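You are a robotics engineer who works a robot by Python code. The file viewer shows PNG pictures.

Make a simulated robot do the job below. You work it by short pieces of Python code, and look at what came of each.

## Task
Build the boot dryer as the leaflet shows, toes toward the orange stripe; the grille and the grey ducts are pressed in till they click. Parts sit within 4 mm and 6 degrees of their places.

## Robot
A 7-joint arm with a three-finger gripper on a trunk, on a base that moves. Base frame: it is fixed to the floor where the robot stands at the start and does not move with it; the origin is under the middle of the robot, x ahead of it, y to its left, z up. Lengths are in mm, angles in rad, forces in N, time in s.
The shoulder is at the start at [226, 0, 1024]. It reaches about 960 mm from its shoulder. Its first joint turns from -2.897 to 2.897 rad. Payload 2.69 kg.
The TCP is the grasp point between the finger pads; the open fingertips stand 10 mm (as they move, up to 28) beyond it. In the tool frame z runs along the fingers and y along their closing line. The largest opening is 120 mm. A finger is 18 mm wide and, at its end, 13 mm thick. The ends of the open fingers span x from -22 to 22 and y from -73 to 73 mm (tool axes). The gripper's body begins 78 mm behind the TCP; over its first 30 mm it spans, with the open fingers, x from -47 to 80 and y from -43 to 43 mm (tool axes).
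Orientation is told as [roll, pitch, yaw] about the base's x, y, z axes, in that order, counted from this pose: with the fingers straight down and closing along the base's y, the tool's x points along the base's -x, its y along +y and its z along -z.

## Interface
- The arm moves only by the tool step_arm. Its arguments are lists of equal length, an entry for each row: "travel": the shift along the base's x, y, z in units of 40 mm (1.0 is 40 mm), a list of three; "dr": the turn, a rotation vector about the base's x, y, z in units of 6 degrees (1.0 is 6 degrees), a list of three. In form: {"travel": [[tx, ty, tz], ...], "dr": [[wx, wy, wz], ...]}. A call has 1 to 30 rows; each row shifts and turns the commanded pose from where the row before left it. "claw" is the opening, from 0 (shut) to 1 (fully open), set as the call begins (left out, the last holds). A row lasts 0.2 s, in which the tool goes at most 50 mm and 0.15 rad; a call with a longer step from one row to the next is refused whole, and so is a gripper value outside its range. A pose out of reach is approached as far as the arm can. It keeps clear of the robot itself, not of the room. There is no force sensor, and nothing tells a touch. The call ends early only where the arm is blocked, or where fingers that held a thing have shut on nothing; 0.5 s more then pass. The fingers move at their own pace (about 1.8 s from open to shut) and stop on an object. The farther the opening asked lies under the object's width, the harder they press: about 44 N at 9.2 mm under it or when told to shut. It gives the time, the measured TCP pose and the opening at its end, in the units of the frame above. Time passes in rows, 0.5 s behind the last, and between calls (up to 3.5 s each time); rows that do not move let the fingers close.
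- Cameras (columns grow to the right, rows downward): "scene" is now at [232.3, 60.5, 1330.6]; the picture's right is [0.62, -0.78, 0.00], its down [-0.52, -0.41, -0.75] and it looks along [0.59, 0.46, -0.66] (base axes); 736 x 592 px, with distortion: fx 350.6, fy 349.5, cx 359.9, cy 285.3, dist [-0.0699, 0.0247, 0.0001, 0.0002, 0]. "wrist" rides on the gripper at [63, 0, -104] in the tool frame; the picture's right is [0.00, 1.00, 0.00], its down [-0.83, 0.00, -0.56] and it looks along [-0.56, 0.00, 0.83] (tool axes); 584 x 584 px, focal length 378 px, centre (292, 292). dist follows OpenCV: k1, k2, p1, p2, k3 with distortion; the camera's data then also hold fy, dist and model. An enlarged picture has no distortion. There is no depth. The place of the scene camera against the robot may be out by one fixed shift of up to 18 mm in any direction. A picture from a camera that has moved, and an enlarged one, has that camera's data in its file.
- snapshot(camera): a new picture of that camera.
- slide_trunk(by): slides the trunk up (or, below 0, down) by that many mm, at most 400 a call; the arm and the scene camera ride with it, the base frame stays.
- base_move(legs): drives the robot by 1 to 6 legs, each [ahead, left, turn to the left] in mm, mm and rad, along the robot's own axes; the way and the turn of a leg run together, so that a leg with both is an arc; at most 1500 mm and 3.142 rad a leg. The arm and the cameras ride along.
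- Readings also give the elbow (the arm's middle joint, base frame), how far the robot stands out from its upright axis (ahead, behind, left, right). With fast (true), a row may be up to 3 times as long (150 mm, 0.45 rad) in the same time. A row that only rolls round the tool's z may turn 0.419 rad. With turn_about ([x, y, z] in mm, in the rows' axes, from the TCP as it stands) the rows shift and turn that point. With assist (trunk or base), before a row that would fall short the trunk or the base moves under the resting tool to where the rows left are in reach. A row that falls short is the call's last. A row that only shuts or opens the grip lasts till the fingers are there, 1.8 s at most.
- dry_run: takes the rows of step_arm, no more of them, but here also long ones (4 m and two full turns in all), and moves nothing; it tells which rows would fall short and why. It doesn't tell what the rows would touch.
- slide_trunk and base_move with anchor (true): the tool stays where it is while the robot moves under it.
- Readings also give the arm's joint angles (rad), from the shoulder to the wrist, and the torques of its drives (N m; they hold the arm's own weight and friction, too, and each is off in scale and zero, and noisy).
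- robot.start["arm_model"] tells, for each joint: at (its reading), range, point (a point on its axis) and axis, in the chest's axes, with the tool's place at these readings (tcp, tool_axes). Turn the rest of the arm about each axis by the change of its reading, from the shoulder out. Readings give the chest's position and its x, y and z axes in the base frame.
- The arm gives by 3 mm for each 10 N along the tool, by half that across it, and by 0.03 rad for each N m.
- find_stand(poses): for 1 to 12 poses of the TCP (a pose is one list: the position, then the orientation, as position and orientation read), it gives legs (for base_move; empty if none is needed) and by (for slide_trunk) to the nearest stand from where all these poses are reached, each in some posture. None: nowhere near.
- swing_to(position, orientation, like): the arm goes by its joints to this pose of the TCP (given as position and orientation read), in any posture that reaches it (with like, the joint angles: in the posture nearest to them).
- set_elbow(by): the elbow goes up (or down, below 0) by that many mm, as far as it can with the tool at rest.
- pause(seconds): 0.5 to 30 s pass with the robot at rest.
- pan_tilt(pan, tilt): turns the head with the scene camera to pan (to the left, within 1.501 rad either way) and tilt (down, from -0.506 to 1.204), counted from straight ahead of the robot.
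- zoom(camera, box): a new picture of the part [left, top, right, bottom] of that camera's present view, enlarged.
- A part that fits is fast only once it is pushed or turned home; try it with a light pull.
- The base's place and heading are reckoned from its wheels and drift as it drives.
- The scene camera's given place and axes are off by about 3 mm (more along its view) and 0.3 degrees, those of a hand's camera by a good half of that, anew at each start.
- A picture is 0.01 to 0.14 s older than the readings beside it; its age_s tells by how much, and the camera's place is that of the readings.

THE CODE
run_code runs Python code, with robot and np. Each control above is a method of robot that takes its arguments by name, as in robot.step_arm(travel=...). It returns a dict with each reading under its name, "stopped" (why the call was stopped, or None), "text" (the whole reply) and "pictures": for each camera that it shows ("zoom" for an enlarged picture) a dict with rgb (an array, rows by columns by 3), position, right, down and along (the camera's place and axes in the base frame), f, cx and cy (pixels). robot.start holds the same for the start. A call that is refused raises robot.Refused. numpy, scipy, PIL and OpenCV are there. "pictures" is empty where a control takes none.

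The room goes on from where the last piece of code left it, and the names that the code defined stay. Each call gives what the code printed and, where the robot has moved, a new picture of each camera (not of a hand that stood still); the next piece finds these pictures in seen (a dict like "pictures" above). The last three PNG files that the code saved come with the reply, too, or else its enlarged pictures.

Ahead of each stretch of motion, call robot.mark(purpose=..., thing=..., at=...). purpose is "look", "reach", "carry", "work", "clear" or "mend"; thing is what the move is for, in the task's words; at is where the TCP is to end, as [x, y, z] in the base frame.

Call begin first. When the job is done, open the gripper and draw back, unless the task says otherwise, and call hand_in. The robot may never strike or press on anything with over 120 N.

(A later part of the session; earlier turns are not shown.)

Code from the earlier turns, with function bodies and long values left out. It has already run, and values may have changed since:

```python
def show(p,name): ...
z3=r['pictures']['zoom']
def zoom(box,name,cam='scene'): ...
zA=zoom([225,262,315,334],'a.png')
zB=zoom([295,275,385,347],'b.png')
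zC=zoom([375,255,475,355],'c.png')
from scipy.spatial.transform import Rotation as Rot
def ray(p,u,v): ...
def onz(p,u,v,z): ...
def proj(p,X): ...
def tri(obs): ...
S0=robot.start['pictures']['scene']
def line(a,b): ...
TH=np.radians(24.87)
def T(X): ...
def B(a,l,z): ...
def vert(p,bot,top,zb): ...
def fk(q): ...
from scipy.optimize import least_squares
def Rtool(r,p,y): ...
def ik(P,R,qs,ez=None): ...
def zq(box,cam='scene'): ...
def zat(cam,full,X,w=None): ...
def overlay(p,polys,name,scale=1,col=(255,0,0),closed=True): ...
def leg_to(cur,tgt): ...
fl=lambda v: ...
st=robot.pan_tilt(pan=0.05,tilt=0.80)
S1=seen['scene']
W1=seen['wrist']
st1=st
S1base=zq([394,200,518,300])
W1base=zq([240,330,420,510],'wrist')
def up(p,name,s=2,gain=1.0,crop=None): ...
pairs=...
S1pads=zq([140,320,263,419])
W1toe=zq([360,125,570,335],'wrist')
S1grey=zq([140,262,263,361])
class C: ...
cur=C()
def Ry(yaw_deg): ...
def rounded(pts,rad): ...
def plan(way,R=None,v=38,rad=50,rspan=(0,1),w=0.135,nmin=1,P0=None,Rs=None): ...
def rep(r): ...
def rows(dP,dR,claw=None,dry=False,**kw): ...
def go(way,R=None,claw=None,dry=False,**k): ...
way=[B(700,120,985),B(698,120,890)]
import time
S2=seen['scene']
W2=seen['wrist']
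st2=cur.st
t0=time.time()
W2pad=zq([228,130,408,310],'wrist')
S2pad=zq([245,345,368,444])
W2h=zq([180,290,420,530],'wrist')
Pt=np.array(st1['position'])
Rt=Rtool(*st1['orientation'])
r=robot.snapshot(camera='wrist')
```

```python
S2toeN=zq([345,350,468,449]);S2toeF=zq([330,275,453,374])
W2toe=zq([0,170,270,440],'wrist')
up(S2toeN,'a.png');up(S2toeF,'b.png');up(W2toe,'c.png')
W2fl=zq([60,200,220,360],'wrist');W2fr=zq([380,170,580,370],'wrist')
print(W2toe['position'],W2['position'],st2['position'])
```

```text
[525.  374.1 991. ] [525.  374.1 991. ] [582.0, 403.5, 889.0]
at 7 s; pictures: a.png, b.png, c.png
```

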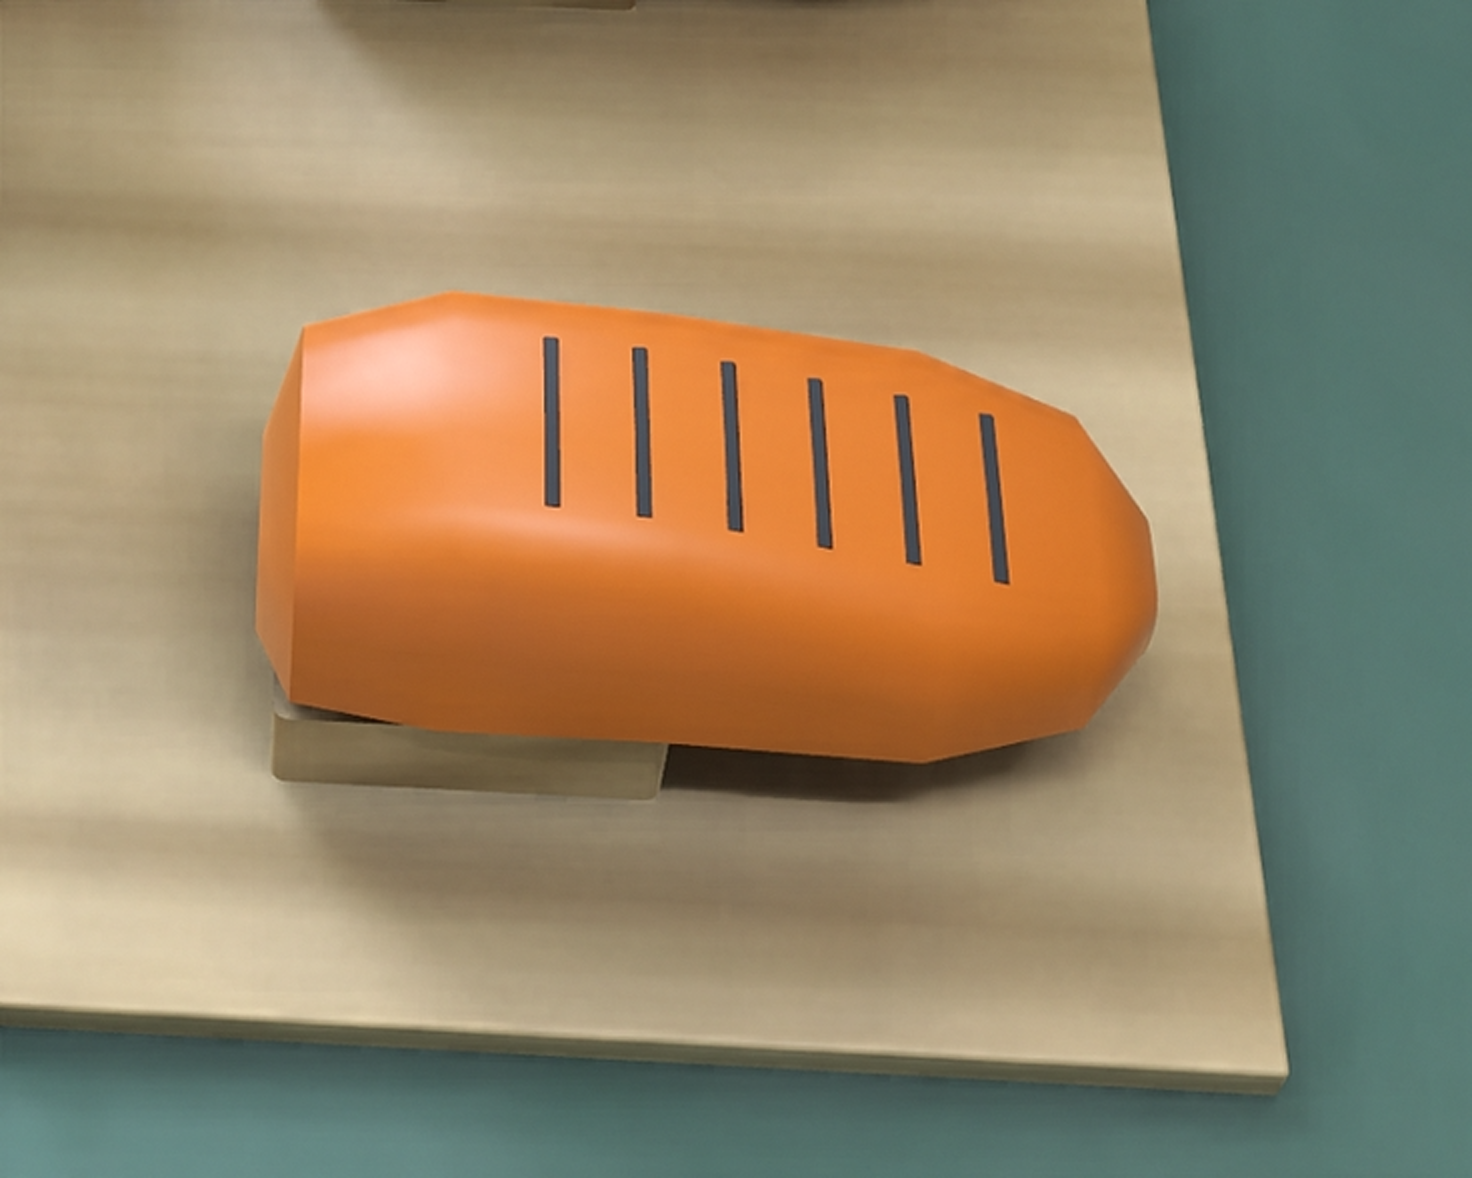

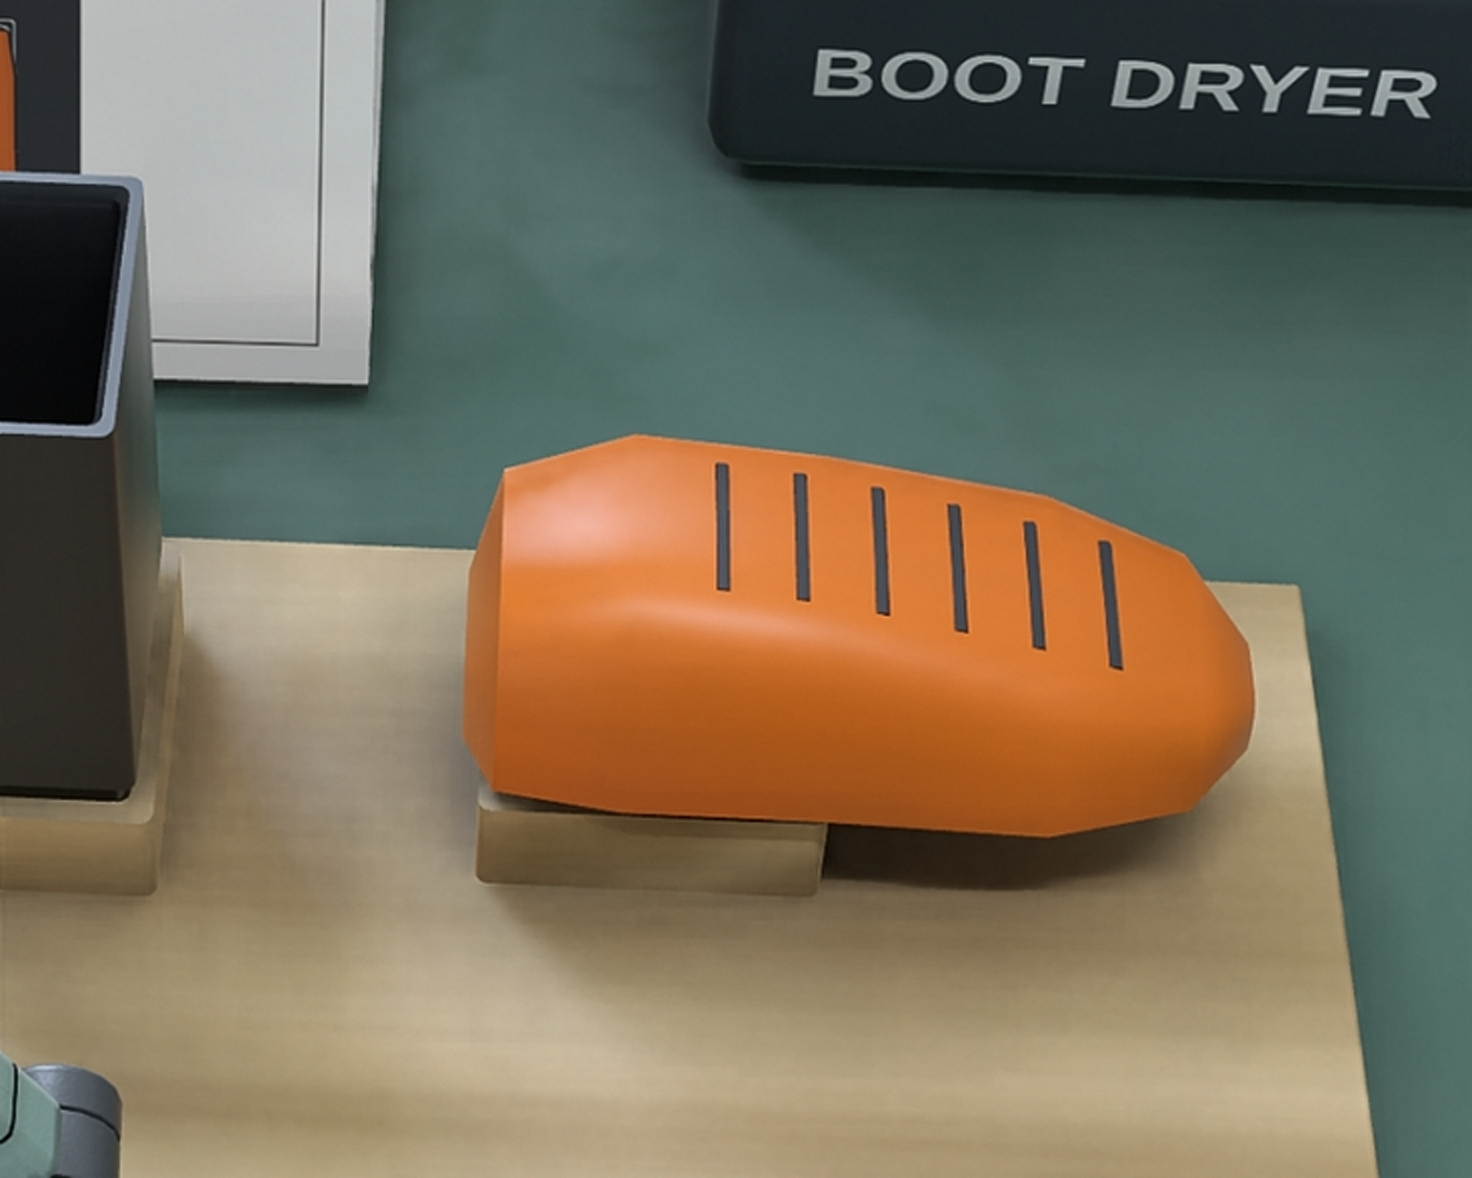

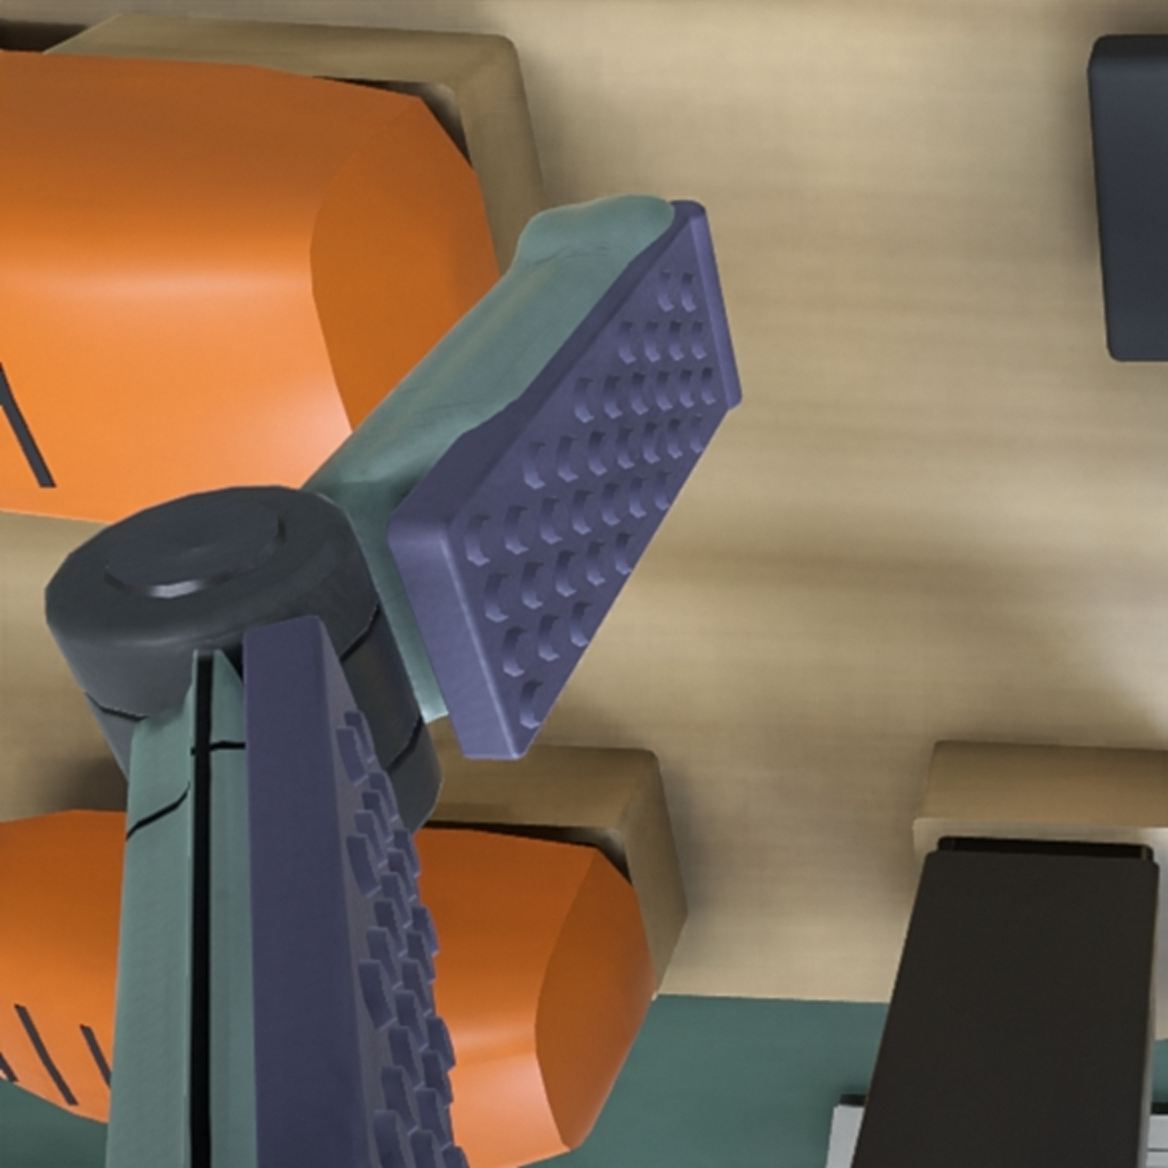

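```python
OBS=[];VIEW={}
def addview(name,kind,stand,p,heading): VIEW[name]=dict(kind=kind,stand=stand,pos=np.array(p['position'],float),R=Rot.from_matrix(np.stack([p['right'],p['down'],p['along']],1)).as_matrix(),h=heading)
def add(view,p,s,d,sig=1.0):
    for k,(u,v) in d.items(): OBS.append((view,k,(u/s-p['cx'])/p['f'],(v/s-p['cy'])/p['f'],sig/p['f']))
addview('S0','s',0,S0,0.0);addview('S','s',1,S2,0.421);addview('W1','w',1,W1,0.421);addview('W2','w',1,W2,0.421)
add('S',S2toeN,2,dict(N1b=(551,338),N1f=(552.5,506),N3b=(728,362),N3f=(736,531),N4b=(814.5,379),N4f=(825,547),N5b=(901,396),N5f=(914,564),N6b=(987,414),N6f=(1002.5,583),bFR=(1289,1075)),.7)
add('S',S2toeF,2,dict(F1b=(722,464),F1f=(723.5,589),F2b=(800,474),F2f=(803.5,600),F3b=(877.5,488),F3f=(883,614),F4b=(953.5,505),F4f=(961.5,631),F5b=(1029.5,522),F5f=(1039.5,649),F6b=(1104.5,541),F6f=(1116.5,668),bBR=(1299,585),leaf=(368,385)),.7)
add('S',S2pad,2,dict(railL=(564.5,401),railR=(709.5,407)))
add('W1',W1toe,2,dict(N6f=(425.5,385),N6b=(398.5,510),N5f=(500,393),N5b=(470,519),N4f=(574,401),N4b=(541,526),N3f=(649,408),N3b=(613,534),F6f=(292,973),F6b=(273.5,1062),F5f=(353.5,985),F5b=(333,1073),F4f=(415,994),F4b=(392,1083),F3f=(477,1004),F3b=(452,1093),F2b=(511,1101),F1b=(569.5,1106),bFR=(172,71),bBR=(35,1043)),.7)
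add('W2',W2toe,2,dict(N1b=(47,486),F2f=(19.5,1006),F2b=(71,1104),F1f=(86,1025),F3b=(12,1081)),.7)
add('W2',W2pad,2,dict(railR=(470.5,943),railL=(681,953)))
add('W2',W2h,2,dict(leaf=(62,660)),.7)
add('S',S1base,2,{k:v[0] for k,v in pairs.items()});add('W1',W1base,2,{k:v[1] for k,v in pairs.items()})
add('S0',zC,1,dict(F1b=(326,85),F1f=(319.5,124),F6b=(478,140),F6f=(474,181),N1b=(276.5,319),N1f=(267.5,371),N6b=(450,382),N6f=(444.5,435),bBR=(567,198)))
add('S0',zB,1,dict(railL=(315,262),railR=(392,277)),1.5)
add('S0',z3,1,dict(stripe_FL=(150,303),stripe_BL=(153,285),Lbl=(199,122),Lbr=(304,134),Lfr=(299,196),Lfl=(189,182),Mfr=(521,225),Mfl=(398,210),Mbl=(399,121),Mbr=(515,135)),1.3)
add('S',S1base,2,dict(Mbl=(576,236),Mbr=(838,245)))
add('S0',zA,1,dict(g1=(394.5,227),g2=(521.5,183),g3=(571.5,314),g4=(435.5,362),r1=(222,244),r2=(291,256.5),r4=(618,318)),1.5)
add('S',S1pads,2,dict(g1=(830,546),g2=(1065,414),g3=(1193,712),g4=(942.5,860),r1=(500,618),r2=(640,624),r4=(1285,656)))
SAMEZ=[['stripe_FL','stripe_BL','stripe_BR'],['bFR','bBR'],['Lfl','Lfr','Lbl','Lbr','Rfl','Rfr','Rbl','Rbr'],['Mfl','Mfr','Mbl','Mbr'],['railL','railR','r1','r2','r4']]
CAL={};LM={}
def rv(x): return Rot.from_rotvec(x).as_matrix()
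def campose(V,g,nz):
    if V['kind']=='w': p=V['pos']+V['R']@g[0:3]; R=V['R']@rv(g[3:6]*1e-3); fs=1+g[15]*1e-3
    else: p=V['pos']+V['R']@g[6:9]+rv([0,0,V['h']])@g[12:15]; R=V['R']@rv(g[9:12]*1e-3); fs=1+g[16]*1e-3
    p=p+nz[:3];R=rv(nz[3:]*1e-3)@R
    if V['stand']!=1:
        o=g[17:20] if V['stand']==0 else g[20:23]
        Q=rv([0,0,o[2]*1e-3]); c=np.array([600,300,0.]); p=Q@(p-c)+c+[o[0],o[1],0];R=Q@R
    return p,R,fs
GS=np.array([1.7,1.7,2.5,3,3,3, 3,3,5,5,5,5, 9,9,9, 2,2, 20,20,20, 20,20,20.])
def BA(verbose=True):
    vs=list(VIEW); cnt={}
    for o in OBS: cnt.setdefault(o[1],set()).add(o[0])
    ks=[k for k in cnt if len(cnt[k])>1]; ob=[o for o in OBS if o[1] in ks]
    vi=np.array([vs.index(o[0]) for o in ob]);ki=np.array([ks.index(o[1]) for o in ob]);xy=np.array([o[2:4] for o in ob]);sg=np.array([o[4] for o in ob])
    X0=[]
    for k in ks:
        if k in LM: X0.append(LM[k]);continue
        A=np.zeros((3,3));b=np.zeros(3)
        for o in ob:
            if o[1]==k:
                V=VIEW[o[0]];p,R,_=campose(V,CAL.get('g',np.zeros(23)),np.zeros(6));d=R@[o[2],o[3],1];d/=np.linalg.norm(d);M=np.eye(3)-np.outer(d,d);A+=M;b+=M@p
        X0.append(np.linalg.solve(A,b))
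    NS=np.array([[.6,.6,.6,1.2,1.2,1.2] if VIEW[v]['kind']=='w' else [.4,.4,.4,1,1,1] for v in vs])
    def f(x):
        g=x[:23];nz=x[23:23+6*len(vs)].reshape(-1,6);X=x[23+6*len(vs):].reshape(-1,3)
        cp=[campose(VIEW[v],g,nz[i]) for i,v in enumerate(vs)]
        P=np.array([c[0] for c in cp])[vi];R=np.array([c[1] for c in cp])[vi];fs=np.array([c[2] for c in cp])[vi]
        Y=np.einsum('nij,ni->nj',R,X[ki]-P)
        e=(Y[:,:2]/Y[:,2:]*fs[:,None]-xy)/sg[:,None]
        ez=[]
        for grp in SAMEZ:
            z=np.array([X[ks.index(k),2] for k in grp if k in ks]); ez+=list((z-z.mean())/0.15)
        return np.r_[e.ravel(),g/GS,(nz/NS).ravel(),ez]
    s=least_squares(f,np.r_[CAL.get('g',np.zeros(23)),np.zeros(6*len(vs)),np.ravel(X0)],loss='soft_l1',f_scale=2)
    x=s.x;CAL['g']=x[:23]; sd=np.sqrt(np.diag(np.linalg.inv(s.jac.T@s.jac)))
    for i,v in enumerate(vs): CAL[v]=x[23+6*i:29+6*i]
    for k,X in zip(ks,x[23+6*len(vs):].reshape(-1,3)): LM[k]=X
    e=s.fun[:2*len(ob)].reshape(-1,2)
    print('rms',e.std().round(2),'bad',[(o[0],o[1],r.round(1)) for o,r in zip(ob,e) if np.abs(r).max()>2.5])
    print('g',x[:23],'\nsd',sd[:23])
    if verbose:
        for v in vs: print(v,CAL[v])
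        sdx=sd[23+6*len(vs):].reshape(-1,3)
        for k,s_ in zip(ks,sdx): print(k,T(LM[k]),s_)
BA()
```

```text
rms 4.74 bad [('S', 'N1b', array([ -1.4, -43.1])), ('S', 'F1f', array([1.3, 3.1])), ('S', 'F2b', array([3.5, 2.3])), ('S', 'leaf', array([-1.4, -3.3])), ('S', 'railR', array([-2.9, -4.6])), ('W2', 'N1b', array([  0.1, -55. ])), ('W2', 'F2b', array([1.2, 9.1])), ('W2', 'F3b', array([0.8, 6.1])), ('W2', 'railR', array([-3.6, -1.6])), ('W2', 'leaf', array([-1.3, -8.4])), ('S0', 'F1f', array([-0.6, -3.2])), ('S0', 'N1b', array([ 7.9, -0.1])), ('S0', 'railL', array([-1.1,  2.6])), ('S0', 'railR', array([-3. , -0.8]))]
g [ -0.16  -0.01  -0.67  10.86   7.76 -19.78   1.15  -0.69   5.93  -7.7
  -7.25  -5.41   2.5   -8.61  -7.36  -1.35  -0.37  16.02  12.67   6.15
  -0.    -0.    -0.  ] 
sd [ 1.68  1.68  2.48  4.35  4.36  5.7   2.96  2.89  5.26  3.09  4.39  4.28
  5.12  4.15  4.98  2.11  1.94  3.12  3.24  1.69 20.   20.   20.  ]
S0 [ 0.01  0.    0.41 -0.47 -0.37  0.02]
S [ 0.01 -0.02 -0.43  0.45  0.52  0.24]
W1 [-8.46 -0.35 -0.02  5.73  2.37 -1.32]
W2 [   4.44    0.39    0.05 -104.54   -0.96   27.83]
N1b [732.87 -28.7  839.77] [4.5  3.1  3.34]
N1f [692.28 -27.56 857.27] [4.49 3.06 3.78]
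N3b [713.13 -49.64 855.72] [4.54 3.01 3.65]
N3f [691.07 -49.66 855.49] [4.49 2.93 3.65]
N4b [713.11 -60.68 852.49] [4.56 2.95 3.69]
N4f [691.15 -60.69 852.23] [4.51 2.87 3.69]
N5b [713.09 -71.78 849.35] [4.58 2.89 3.72]
N5f [691.06 -71.8  849.  ] [4.53 2.81 3.73]
N6b [713.1  -82.98 845.58] [4.6  2.83 3.75]
N6f [691.04 -83.05 845.12] [4.55 2.75 3.75]
bFR [ 651.06 -121.2   799.11] [4.55 2.5  4.13]
F1b [832.41 -27.6  859.46] [4.91 3.63 3.61]
F1f [807.08 -27.67 863.2 ] [4.65 3.39 3.22]
F2b [830.93 -39.32 859.37] [4.87 3.49 3.48]
F2f [808.14 -38.46 860.94] [4.72 3.38 3.33]
F3b [831.35 -50.08 856.41] [4.91 3.49 3.57]
F3f [810.41 -49.81 855.56] [4.86 3.4  3.66]
F4b [832.24 -60.85 852.65] [4.97 3.44 3.69]
F4f [810.41 -60.89 852.37] [4.88 3.34 3.69]
F5b [832.15 -71.91 849.58] [5.   3.38 3.72]
F5f [810.47 -71.99 849.03] [4.91 3.28 3.72]
F6b [832.41 -82.96 845.49] [5.02 3.33 3.76]
F6f [810.61 -83.12 844.96] [4.93 3.23 3.76]
bBR [ 861.91 -121.04  799.21] [5.32 3.34 4.13]
leaf [929.    27.26 760.58] [6.8  5.6  6.87]
railL [738.21 130.53 798.81] [4.47 4.36 4.24]
railR [739.65 111.25 798.71] [4.51 4.17 4.23]
stripe_FL [958.42 -48.34 849.97] [5.6  4.16 3.75]
stripe_BL [971.44 -48.33 849.98] [5.68 4.23 3.75]
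stripe_BR [ 971.5  -277.64  849.98] [6.32 3.28 3.76]
Lfl [1015.4   -56.14  873.08] [5.99 4.42 3.67]
Lfr [1015.37 -100.88  873.12] [6.08 4.16 3.67]
Lbl [1067.77  -56.07  873.12] [6.36 4.74 3.67]
Lbr [1067.8  -100.41  873.13] [6.45 4.48 3.67]
Mfl [1004.83 -139.12  878.98] [6.13 3.91 3.66]
Mfr [1004.98 -186.66  878.97] [6.26 3.7  3.66]
Rfl [1014.79 -224.22  873.14] [6.41 3.62 3.67]
Rfr [1014.93 -268.91  873.12] [6.55 3.5  3.67]
Rbl [1067.86 -224.74  873.15] [6.79 3.91 3.67]
Rbr [1067.81 -268.85  873.13] [6.92 3.78 3.67]
Mbl [1078.98 -139.37  878.98] [6.68 4.34 3.66]
Mbr [1078.63 -186.59  878.98] [6.8  4.12 3.66]
g1 [746.29 268.49 810.31] [4.55 5.66 4.43]
g2 [767.05 240.1  814.22] [4.58 5.51 4.41]
g3 [718.13 205.17 820.24] [4.45 4.95 4.25]
g4 [697.35 233.71 816.33] [4.44 5.11 4.27]
r1 [739.09 317.92 798.79] [4.57 5.97 4.24]
r2 [739.15 297.47 798.79] [4.55 5.78 4.24]
r4 [738.69 203.43 798.8 ] [4.48 4.96 4.24]
at 7 s; pictures: none, as the robot has not moved
```

```python
OBSall=list(OBS);OBS[:]=[o for o in OBSall if o[0]!='W2'];LM.clear();CAL.clear()
BA()
for o in OBSall:
    if o[0]=='W2' and o[1] in LM:
        V=VIEW['W2'];p,R,_=campose(V,CAL['g'],np.zeros(6));d=R@[o[2],o[3],1];X=p+d*(LM[o[1]][2]-p[2])/d[2];print(o[1],T(X),T(LM[o[1]]))
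```

```text
rms 0.37 bad []
g [-0.15 -0.22 -0.45 -0.43  1.34  0.11 -0.4  -0.85  3.07 -2.14  2.74  0.02
  8.71  4.34 -1.35  0.45 -0.43 -0.3   6.26  3.11 -0.   -0.   -0.  ] 
sd [ 1.69  1.68  2.47  2.37  2.57  2.49  2.96  2.89  4.7   2.3   2.9   2.71
  5.11  7.    5.26  1.94  1.93  7.64  6.33  1.64 20.   20.   20.  ]
S0 [-0.    0.    0.09  0.15  0.7   0.01]
S [ 0.01  0.01 -0.09 -0.38 -0.6  -0.05]
W1 [-0.03 -0.03  0.01  0.2   0.01  0.1 ]
W2 [-0.  0.  0.  0. -0. -0.]
N1b [737.92 -20.34 838.13] [ 3.19  7.59 11.2 ]
N1f [714.88 -20.18 836.68] [ 2.8   7.31 11.24]
N3b [737.85 -44.23 833.59] [ 3.3   6.96 11.22]
N3f [714.14 -43.97 833.39] [ 2.87  6.67 11.23]
N4b [737.65 -56.06 830.27] [ 3.4   6.65 11.32]
N4f [714.05 -55.79 830.03] [ 2.95  6.37 11.33]
N5b [737.44 -67.95 827.04] [ 3.51  6.34 11.42]
N5f [713.77 -67.68 826.72] [ 3.04  6.06 11.43]
N6b [737.26 -79.9  823.2 ] [ 3.62  6.03 11.55]
N6f [713.57 -79.67 822.76] [ 3.14  5.75 11.56]
bFR [ 670.47 -120.08  773.9 ] [ 2.76  4.27 13.01]
F1b [866.84 -22.17 837.38] [ 6.12  9.15 11.12]
F1f [843.7  -22.04 836.75] [ 5.63  8.87 11.23]
F2b [866.66 -34.11 835.85] [ 6.25  8.83 11.16]
F3b [866.33 -46.01 833.48] [ 6.38  8.51 11.23]
F3f [842.78 -45.7  833.18] [ 5.77  8.22 11.24]
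F4b [866.25 -57.85 830.05] [ 6.52  8.2  11.33]
F4f [842.62 -57.61 829.84] [ 5.91  7.91 11.34]
F5b [865.98 -69.74 826.83] [ 6.65  7.88 11.43]
F5f [842.5  -69.53 826.35] [ 6.04  7.59 11.44]
F6b [866.04 -81.62 822.64] [ 6.8   7.57 11.56]
F6f [842.43 -81.46 822.18] [ 6.18  7.28 11.57]
bBR [ 897.03 -122.93  773.95] [ 8.16  6.91 13.01]
railL [762.77 146.23 780.13] [ 2.62 12.33 12.79]
railR [762.56 124.62 780.12] [ 2.68 11.74 12.79]
stripe_FL [1003.63  -46.2   826.77] [10.07 10.27 11.44]
stripe_BL [1017.79  -46.38  826.77] [10.46 10.44 11.44]
stripe_BR [1015.15 -293.7   826.76] [13.5   4.11 11.44]
Lfl [1066.11  -55.34  851.04] [11.86 10.82 10.72]
Lfr [1065.62 -103.61  851.08] [12.45  9.52 10.72]
Lbl [1123.49  -55.99  851.08] [13.47 11.56 10.72]
Lbr [1122.95 -103.91  851.08] [14.05 10.26 10.72]
Mfl [1053.69 -144.72  857.35] [12.64  8.28 10.54]
Mfr [1053.28 -196.09  857.34] [13.28  6.94 10.54]
Rfl [1063.63 -236.95  851.09] [14.09  6.03 10.72]
Rfr [1063.27 -285.34  851.06] [14.7   4.85 10.72]
Rbl [1121.73 -238.48  851.08] [15.74  6.72 10.72]
Rbr [1121.21 -286.31  851.06] [16.34  5.52 10.72]
Mbl [1134.42 -146.15  857.34] [14.93  9.29 10.54]
Mbr [1133.68 -197.22  857.34] [15.55  7.94 10.54]
g1 [773.36 292.31 790.81] [ 2.93 16.44 12.57]
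g2 [795.24 262.24 794.73] [ 2.77 15.91 12.46]
g3 [743.36 226.17 800.3 ] [ 2.8  14.27 12.3 ]
g4 [721.48 256.46 796.35] [ 3.27 14.81 12.41]
r1 [765.34 343.57 780.13] [ 3.31 17.72 12.79]
r2 [765.18 322.04 780.13] [ 3.14 17.13 12.79]
r4 [763.72 223.03 780.13] [ 2.64 14.42 12.79]
N1b [736.01 -13.09 838.13] [737.92 -20.34 838.13]
F2b [849.24 -52.36 835.85] [866.66 -34.11 835.85]
F1f [829.73 -42.71 836.75] [843.7  -22.04 836.75]
F3b [847.39 -61.89 833.48] [866.33 -46.01 833.48]
railR [760.96 128.73 780.12] [762.56 124.62 780.12]
railL [761.18 150.02 780.13] [762.77 146.23 780.13]
at 7 s; pictures: none, as the robot has not moved
```

```python
add('W2',W2toe,2,dict(N1b=(47,486),F4f=(19.5,1006),F4b=(71,1104),F3f=(86,1025),F5b=(12,1081)),.7)
add('W2',W2pad,2,dict(railR=(470.5,943),railL=(681,953)))
add('W2',W2h,2,dict(leaf=(62,660)),.7)
add('W2',W2toe,2,dict(kn2=(194,547)),2);add('S',S2pad,2,dict(kn2=(1057,424)),1)
BA()
```

```text
rms 1.76 bad [('S', 'N1b', array([ -1.5, -14.4])), ('S', 'leaf', array([-3. , -3.6])), ('S0', 'N1b', array([ 2.9, -0.2])), ('W2', 'N1b', array([-0.2, -8.9])), ('W2', 'F3f', array([1.2, 3.6])), ('W2', 'leaf', array([ -4. , -17.5]))]
g [-0.27 -0.39 -0.32 -0.02  4.72 -3.53 -0.35 -1.85  4.16 -7.05 -2.98  6.72
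  8.68  3.66  2.62  0.71 -4.32 -1.97  6.01  4.6   0.    0.    0.  ] 
sd [ 1.68  1.69  2.45  2.51  2.8   2.67  2.86  3.03  4.82  2.42  2.86  2.91
  4.42  3.55  4.6   1.95  3.06  2.48  2.88  1.64 20.   20.   20.  ]
S0 [-0.    0.    0.34  0.32 -0.48  0.02]
S [ 0.01  0.01 -0.33 -0.11  0.91 -0.1 ]
W1 [-0.53  0.06  0.34  3.63  4.98 -2.26]
W2 [ 0.49 -0.09 -0.35 -2.35 -5.03 18.98]
N1b [743.51 -17.35 830.74] [2.29 2.05 2.59]
N1f [713.68 -16.82 835.95] [2.27 2.08 3.06]
N3b [736.31 -40.97 833.17] [2.23 2.08 2.84]
N3f [712.56 -40.7  832.93] [2.2  2.05 2.83]
N4b [736.07 -52.84 829.76] [2.24 2.07 2.84]
N4f [712.44 -52.57 829.49] [2.21 2.04 2.84]
N5b [735.82 -64.77 826.46] [2.25 2.06 2.85]
N5f [712.13 -64.5  826.09] [2.22 2.03 2.84]
N6b [735.6  -76.78 822.53] [2.26 2.05 2.85]
N6f [711.88 -76.56 822.05] [2.23 2.02 2.85]
bFR [ 668.39 -116.8   772.45] [2.27 1.99 2.98]
F1b [865.37 -18.84 837.18] [2.47 2.33 2.89]
F1f [842.82 -18.73 835.99] [2.63 2.3  3.19]
F2b [865.11 -30.85 835.68] [2.48 2.31 2.9 ]
F3b [864.71 -42.77 833.26] [2.5  2.29 2.91]
F3f [840.35 -42.77 833.59] [2.39 2.22 2.79]
F4b [863.88 -54.83 830.21] [2.47 2.27 2.86]
F4f [840.34 -54.57 830.18] [2.41 2.21 2.81]
F5b [864.14 -66.59 826.25] [2.5  2.26 2.88]
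F5f [840.81 -66.33 825.98] [2.46 2.21 2.91]
F6b [864.26 -78.42 822.19] [2.54 2.24 2.92]
F6f [840.71 -78.28 821.68] [2.48 2.2  2.91]
bBR [ 895.29 -119.56  772.52] [2.75 2.29 2.98]
leaf [949.44  39.17 755.52] [4.06 3.09 5.14]
railL [762.75 152.16 777.91] [2.29 2.45 3.33]
railR [762.82 130.52 777.88] [2.3  2.37 3.33]
stripe_FL [1001.42  -42.88  826.69] [2.99 2.66 3.02]
stripe_BL [1015.52  -43.05  826.7 ] [3.05 2.71 3.02]
stripe_BR [1010.78 -289.9   826.7 ] [3.77 2.4  3.02]
Lfl [1063.38  -52.22  851.22] [3.26 2.84 3.  ]
Lfr [1062.39 -100.52  851.25] [3.37 2.74 3.  ]
Lbl [1120.33  -52.86  851.26] [3.54 3.05 3.  ]
Lbr [1119.27 -100.78  851.27] [3.66 2.93 3.  ]
Mfl [1050.29 -141.67  857.42] [3.42 2.63 2.98]
Mfr [1049.38 -192.91  857.41] [3.57 2.55 2.98]
Rfl [1059.08 -233.44  851.27] [3.77 2.53 3.  ]
Rfr [1058.25 -281.5   851.25] [3.95 2.5  3.  ]
Rbl [1116.57 -234.85  851.27] [4.1  2.69 3.01]
Rbr [1115.52 -282.32  851.25] [4.28 2.64 3.01]
Mbl [1130.42 -143.02  857.41] [3.84 2.88 2.99]
Mbr [1129.   -193.92  857.41] [4.01 2.79 2.99]
g1 [774.35 300.37 789.1 ] [2.43 3.22 3.75]
g2 [796.32 269.69 792.99] [2.47 3.17 3.73]
g3 [743.61 232.92 798.94] [2.33 2.83 3.56]
g4 [721.62 263.78 795.03] [2.32 2.89 3.59]
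r1 [766.7  353.02 777.91] [2.41 3.07 3.33]
r2 [766.42 331.04 777.91] [2.38 3.   3.33]
r4 [764.36 230.12 777.91] [2.31 2.68 3.33]
kn2 [687.49  62.73 917.62] [2.22 1.96 2.45]
at 7 s; pictures: none, as the robot has not moved
```

```python
OBS[:]=[o for o in OBS if not(o[0]=='W2' and o[1][0]=='F')]
add('W2',W2toe,2,dict(F5f=(19.5,1006),F5b=(71,1104),F4f=(86,1025),F6b=(12,1081)),.7)
BA()
```

```text
rms 0.36 bad []
g [-0.28 -0.2  -0.31 -0.29  1.34 -0.46 -0.76 -0.94  2.76 -2.6   3.49 -0.3
  7.48  7.4  -0.23  0.61 -0.41 -3.93  3.64  3.29  0.   -0.    0.  ] 
sd [ 1.68  1.68  2.44  2.11  1.97  1.97  2.9   2.89  4.54  2.04  2.41  2.2
  4.13  3.49  4.37  1.89  1.86  2.28  2.59  1.61 20.   20.   20.  ]
S0 [-0.    0.    0.12  0.22  0.61  0.01]
S [ 0.01  0.02 -0.12 -0.47 -0.51 -0.06]
W1 [-0.04 -0.11 -0.12 -0.04  0.28 -0.13]
W2 [ 0.03  0.07  0.13  0.19 -0.26  0.31]
N1b [740.11 -17.92 832.55] [2.12 1.92 2.43]
N1f [716.61 -17.75 831.34] [2.19 1.93 2.74]
N3b [739.81 -42.12 828.34] [2.12 1.94 2.52]
N3f [715.79 -41.85 828.13] [2.1  1.93 2.51]
N4b [739.6  -54.11 824.97] [2.12 1.94 2.53]
N4f [715.7  -53.83 824.73] [2.11 1.92 2.52]
N5b [739.39 -66.17 821.71] [2.13 1.94 2.53]
N5f [715.41 -65.89 821.38] [2.11 1.92 2.53]
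N6b [739.21 -78.28 817.81] [2.14 1.93 2.53]
N6f [715.21 -78.05 817.36] [2.12 1.92 2.52]
bFR [ 671.49 -119.03  767.91] [2.14 1.93 2.6 ]
F1b [870.46 -19.79 832.19] [2.26 2.03 2.56]
F1f [847.11 -19.66 831.44] [2.49 2.04 2.89]
F2b [870.28 -31.89 830.66] [2.26 2.03 2.57]
F3b [869.94 -43.95 828.26] [2.27 2.03 2.58]
F3f [846.09 -43.63 827.95] [2.23 2.01 2.56]
F4b [869.86 -55.95 824.79] [2.28 2.03 2.58]
F4f [846.06 -55.68 824.3 ] [2.21 1.99 2.5 ]
F5b [869.56 -68.   821.54] [2.24 2.01 2.52]
F5f [845.83 -67.77 821.1 ] [2.21 1.99 2.5 ]
F6b [869.48 -80.04 817.5 ] [2.25 2.01 2.53]
F6f [845.74 -79.87 816.81] [2.26 2.   2.57]
bBR [ 901.01 -121.94  767.96] [2.41 2.08 2.6 ]
leaf [942.09  36.66 764.09] [2.44 2.16 2.79]
railL [765.24 150.92 773.76] [2.21 2.1  2.86]
railR [765.03 129.01 773.75] [2.22 2.05 2.86]
stripe_FL [1008.86  -44.18  821.56] [2.55 2.21 2.66]
stripe_BL [1023.19  -44.35  821.56] [2.59 2.24 2.66]
stripe_BR [1020.67 -294.93  821.56] [2.9  2.21 2.67]
Lfl [1072.03  -53.42  846.21] [2.7  2.3  2.68]
Lfr [1071.57 -102.31  846.24] [2.73 2.27 2.68]
Lbl [1130.09  -54.1   846.25] [2.85 2.41 2.68]
Lbr [1129.59 -102.62  846.25] [2.9  2.37 2.68]
Mfl [1059.54 -143.95  852.6 ] [2.78 2.24 2.69]
Mfr [1059.16 -195.98  852.58] [2.85 2.22 2.69]
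Rfl [1069.65 -237.37  846.26] [2.91 2.24 2.68]
Rfr [1069.32 -286.4   846.23] [2.99 2.25 2.68]
Rbl [1128.45 -238.92  846.25] [3.09 2.32 2.68]
Rbr [1127.96 -287.38  846.23] [3.18 2.32 2.68]
Mbl [1141.24 -145.39  852.59] [3.07 2.37 2.69]
Mbr [1140.55 -197.13  852.58] [3.13 2.35 2.69]
g1 [775.96 298.96 784.54] [2.31 2.72 3.34]
g2 [798.12 268.47 788.56] [2.36 2.68 3.34]
g3 [745.55 231.94 794.22] [2.24 2.41 3.17]
g4 [723.38 262.65 790.19] [2.21 2.45 3.17]
r1 [767.79 350.86 773.76] [2.23 2.49 2.87]
r2 [767.64 329.06 773.76] [2.22 2.43 2.87]
r4 [766.18 228.73 773.76] [2.21 2.23 2.86]
kn2 [685.94  62.38 918.44] [2.09 1.87 2.4 ]
at 7 s; pictures: none, as the robot has not moved
```

```python
from scipy.ndimage import map_coordinates, gaussian_filter1d
def cor(p,view=None,kind=None,stand=1):
    if view is None:
        V=dict(kind=kind,stand=stand,pos=np.array(p['position'],float),R=Rot.from_matrix(np.stack([p['right'],p['down'],p['along']],1)).as_matrix(),h=0.421);nz=np.zeros(6)
    else: V=VIEW[view];nz=CAL[view]
    P,R,fs=campose(V,CAL['g'],nz);q=dict(p);q.update(position=P,right=R[:,0],down=R[:,1],along=R[:,2],f=p['f']*fs)
    if 'fy' in p:q['fy']=p['fy']*fs
    return q
def edgepts(p,a,b,Rr,n=8,pol=0):
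    im=np.asarray(p['rgb'],float);H,W=im.shape[:2]
    t=(b-a);ln=np.linalg.norm(t);t/=ln;nn=np.array([-t[1],t[0]]);out=[]
    s=np.arange(-Rr-2,Rr+2.01,0.25);w=np.linspace(-1,1,7)*min(ln/n/2,6)
    for u in (np.arange(n)+.5)/n:
        c=a+(b-a)*u
        if not(4<c[0]<W-4 and 4<c[1]<H-4): continue
        G=c+s[:,None,None]*nn+w[None,:,None]*t-0.5
        pr=np.stack([map_coordinates(im[:,:,k],[G[...,1],G[...,0]],order=1,mode='nearest').mean(1) for k in range(3)],1)
        gr=gaussian_filter1d(pr,3,axis=0,order=1)
        g=np.linalg.norm(gr,axis=1) if pol==0 else np.maximum(pol*gr.sum(1),0)
        g[:8]=0;g[-8:]=0
        i=np.argmax(g)
        if g[i]>0.25 and 8<i<len(s)-9: out.append(c+s[i]*nn)
    return np.array(out).reshape(-1,2)
def sil(p,P0,P1,c,r):
    n=np.cross(P1-P0,P0-p['position']);n/=np.linalg.norm(n)
    if n@(P0-c)<0:n=-n
    return P0+r*n,P1+r*n
def fit(model,x0,sd,Rs=(12,5,3),quiet=False):
    x0=np.array(x0,float);sd=np.array(sd,float);x=x0.copy()
    for Rr in Rs:
        E=[edgepts(m[0],*proj(m[0],[m[1],m[2]]),Rr,pol=(m[3] if len(m)>3 else 0)) for m in model(x)]
        def res(x):
            o=[]
            for m,e in zip(model(x),E):
                a,b=proj(m[0],[m[1],m[2]]);t=(b-a)/np.linalg.norm(b-a);o.append((e-a)@np.array([-t[1],t[0]]))
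            return o
        s=least_squares(lambda x:np.r_[np.concatenate(res(x)),(x-x0)/sd*2],x,loss='soft_l1',x_scale=np.minimum(sd,1));x=s.x
    if not quiet: print('x',x,'\n edges',[(len(o),round(float(np.median(o)),1)) if len(o) else 0 for o in res(x)])
    return x
def drawfit(model,x,pics,names,s=2,gain=1.3):
    for p,nm in zip(pics,names):
        q=dict(p);q['rgb']=255*(np.asarray(p['rgb'])/255.)**(1/gain)
        overlay(q,[np.array([m[1],m[2]]) for m in model(x) if m[0] is p],nm,s,closed=False)
def frame(a,l,z,yaw,ra=0,rl=0):
    return B(a,l,z),rv([0,0,TH+np.radians(yaw)])@rv(np.radians([ra,rl,0]))
def boxedges(p,c,R,h,r,specs):
    # spec: (axis, s1, s2, t0, t1): edge along axis, signs of the other two axes in order
    out=[];h=np.array(h,float)-r
    for sp in specs:
        ax,s1,s2=sp[:3];t0,t1=sp[3:5] if len(sp)>3 else (-.9,.9)
        o=[i for i in range(3) if i!=ax];v=np.zeros((2,3));v[:,o[0]]=s1*h[o[0]];v[:,o[1]]=s2*h[o[1]];v[:,ax]=[t0*h[ax],t1*h[ax]]
        P=v@R.T+c
        out.append((p,)+tuple(sil(p,P[0],P[1],c,r)))
    return out
cW=cor(W2pad,'W2');cS=cor(S2pad,'S');c0=cor(zB,'S0')
def mpad(x):
    c,R=frame(*x[:4]);h=x[4:7]/2;r=x[7]
    return boxedges(cW,c,R,h,r,[(1,1,1),(1,-1,-1),(0,1,1),(0,-1,1)])+boxedges(cS,c,R,h,r,[(1,1,1,-.9,.6),(1,-1,-1),(0,-1,-1),(0,1,1,-.95,-.6)])+boxedges(c0,c,R,h,r,[(1,1,1),(1,-1,-1),(0,-1,-1),(0,1,1)])
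print([T(onz(cW,u/2,v/2,786)) for u,v in [(152,355),(1018,345),(963,795),(184,802)]])
xp=fit(mpad,[717,135,780,2,44,76,12,1.5],[9,9,9,5,5,5,3,.5],Rs=(20,8,3))
drawfit(mpad,xp,[cW,cS],['a.png','b.png'])
```

```text
[array([700.74,  98.22, 786.  ]), array([696.63, 171.28, 786.  ]), array([739.27, 173.79, 786.  ]), array([743.33, 100.54, 786.  ])]
x [721.1  136.59 775.99   2.99  41.54  72.76  20.41   1.47] 
 edges [(8, 0.1), (8, 2.1), (8, 0.1), (4, 3.7), (8, 0.1), (8, -1.0), (8, 0.0), (8, -0.3), (8, -0.2), (8, -0.4), (7, -2.1), (8, 0.1)]
at 7 s; pictures: a.png, b.png
```

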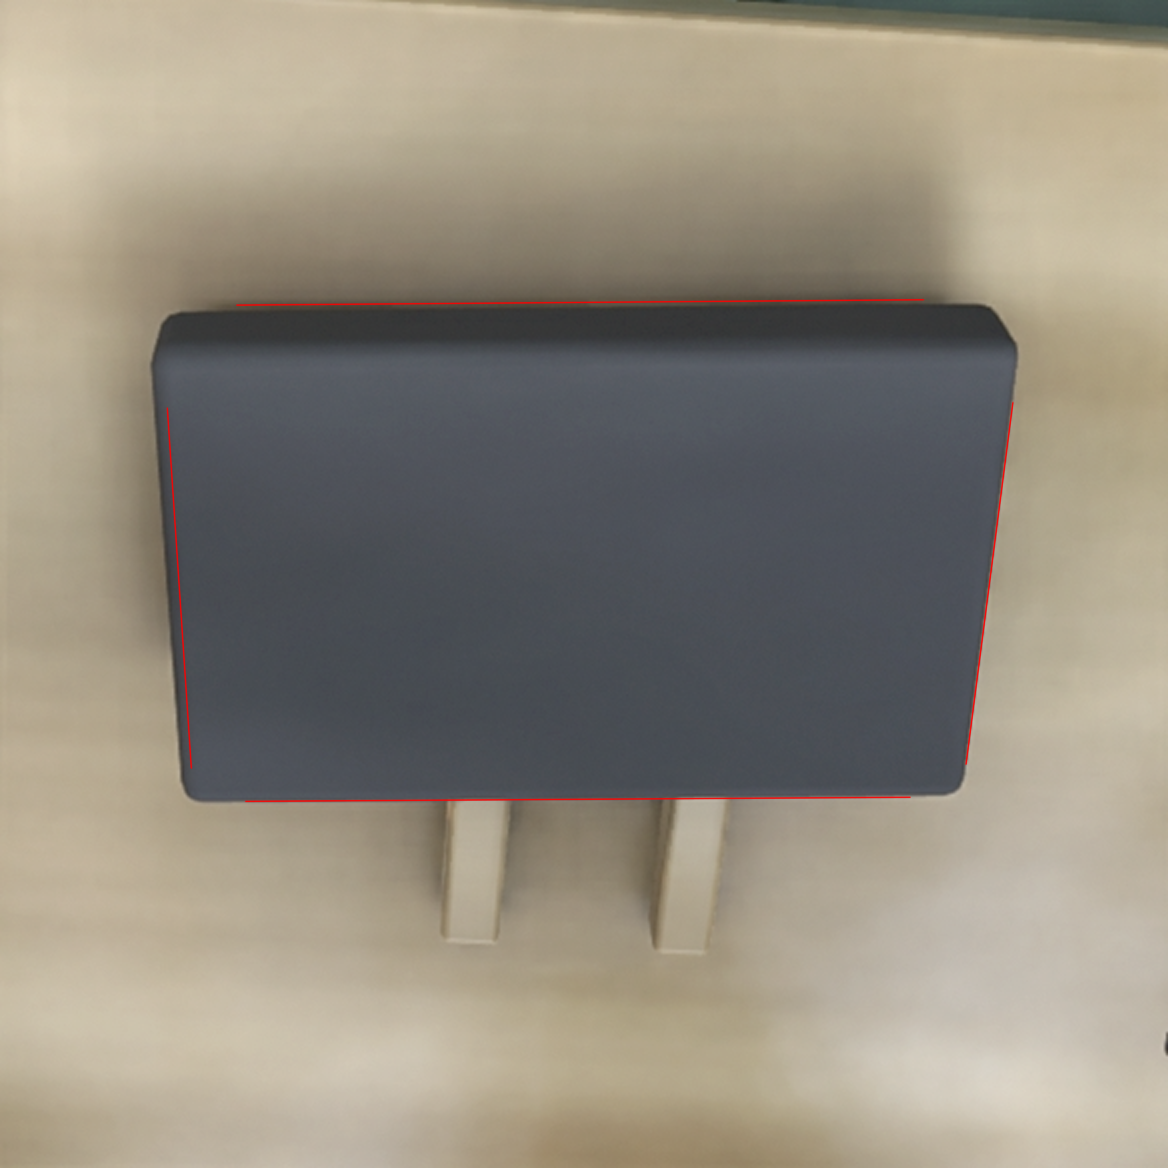

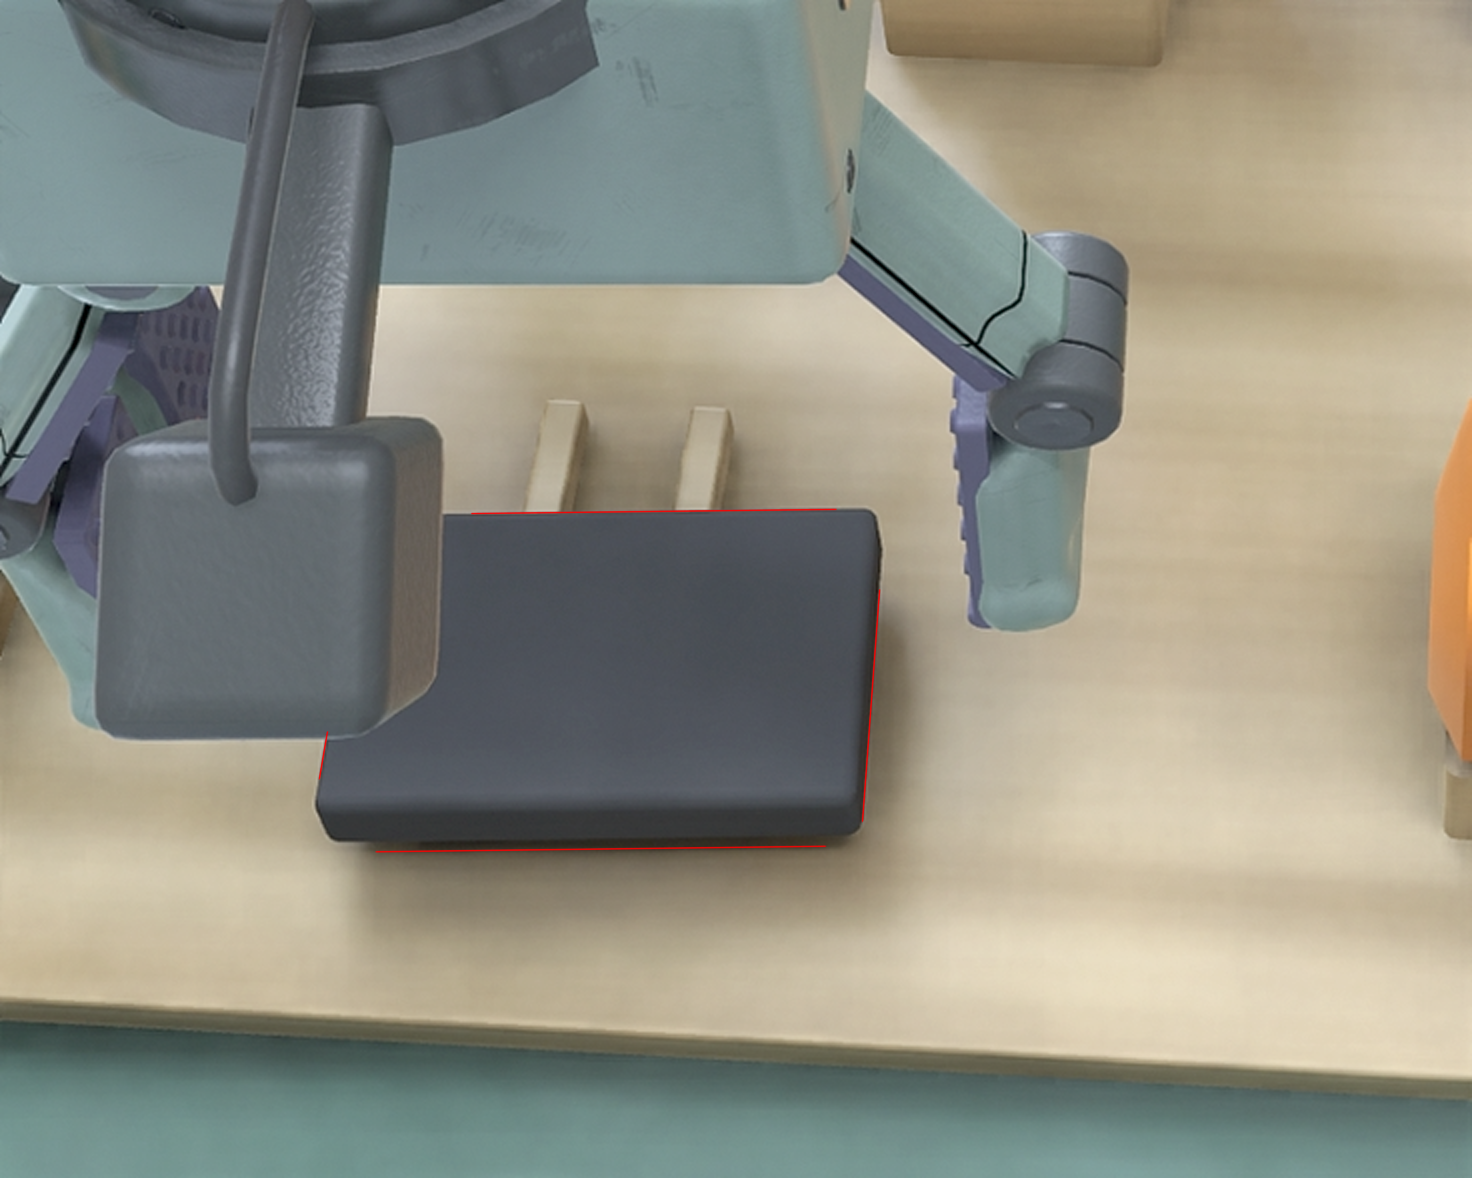

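```python
def gam(p,g=2.0):
    q=dict(p);q['rgb']=255*(np.asarray(p['rgb'])/255.)**(1/g);return q
cW=gam(cor(W2pad,'W2'));cS=gam(cor(S2pad,'S'));c0=gam(cor(zB,'S0'))
xp=fit(mpad,[720.3,136,780,3,43,73.3,12,1.5],[9,9,9,5,5,5,1,.5],Rs=(4,3,2))
drawfit(mpad,xp,[cS],['a.png'],gain=1)
up(W2fl,'b.png',2,1.5);up(W2fr,'c.png',2,1.5)
```

```text
x [719.91 135.95 780.65   3.12  43.99  73.91  11.15   1.57] 
 edges [(8, 0.0), (7, 0.1), (8, 0.2), (8, -0.1), (8, 0.0), (8, -0.5), (8, -0.3), (8, -0.3), (8, -0.1), (8, 0.6), (8, 0.5), (8, -0.0)]
at 7 s; pictures: a.png, b.png, c.png
```

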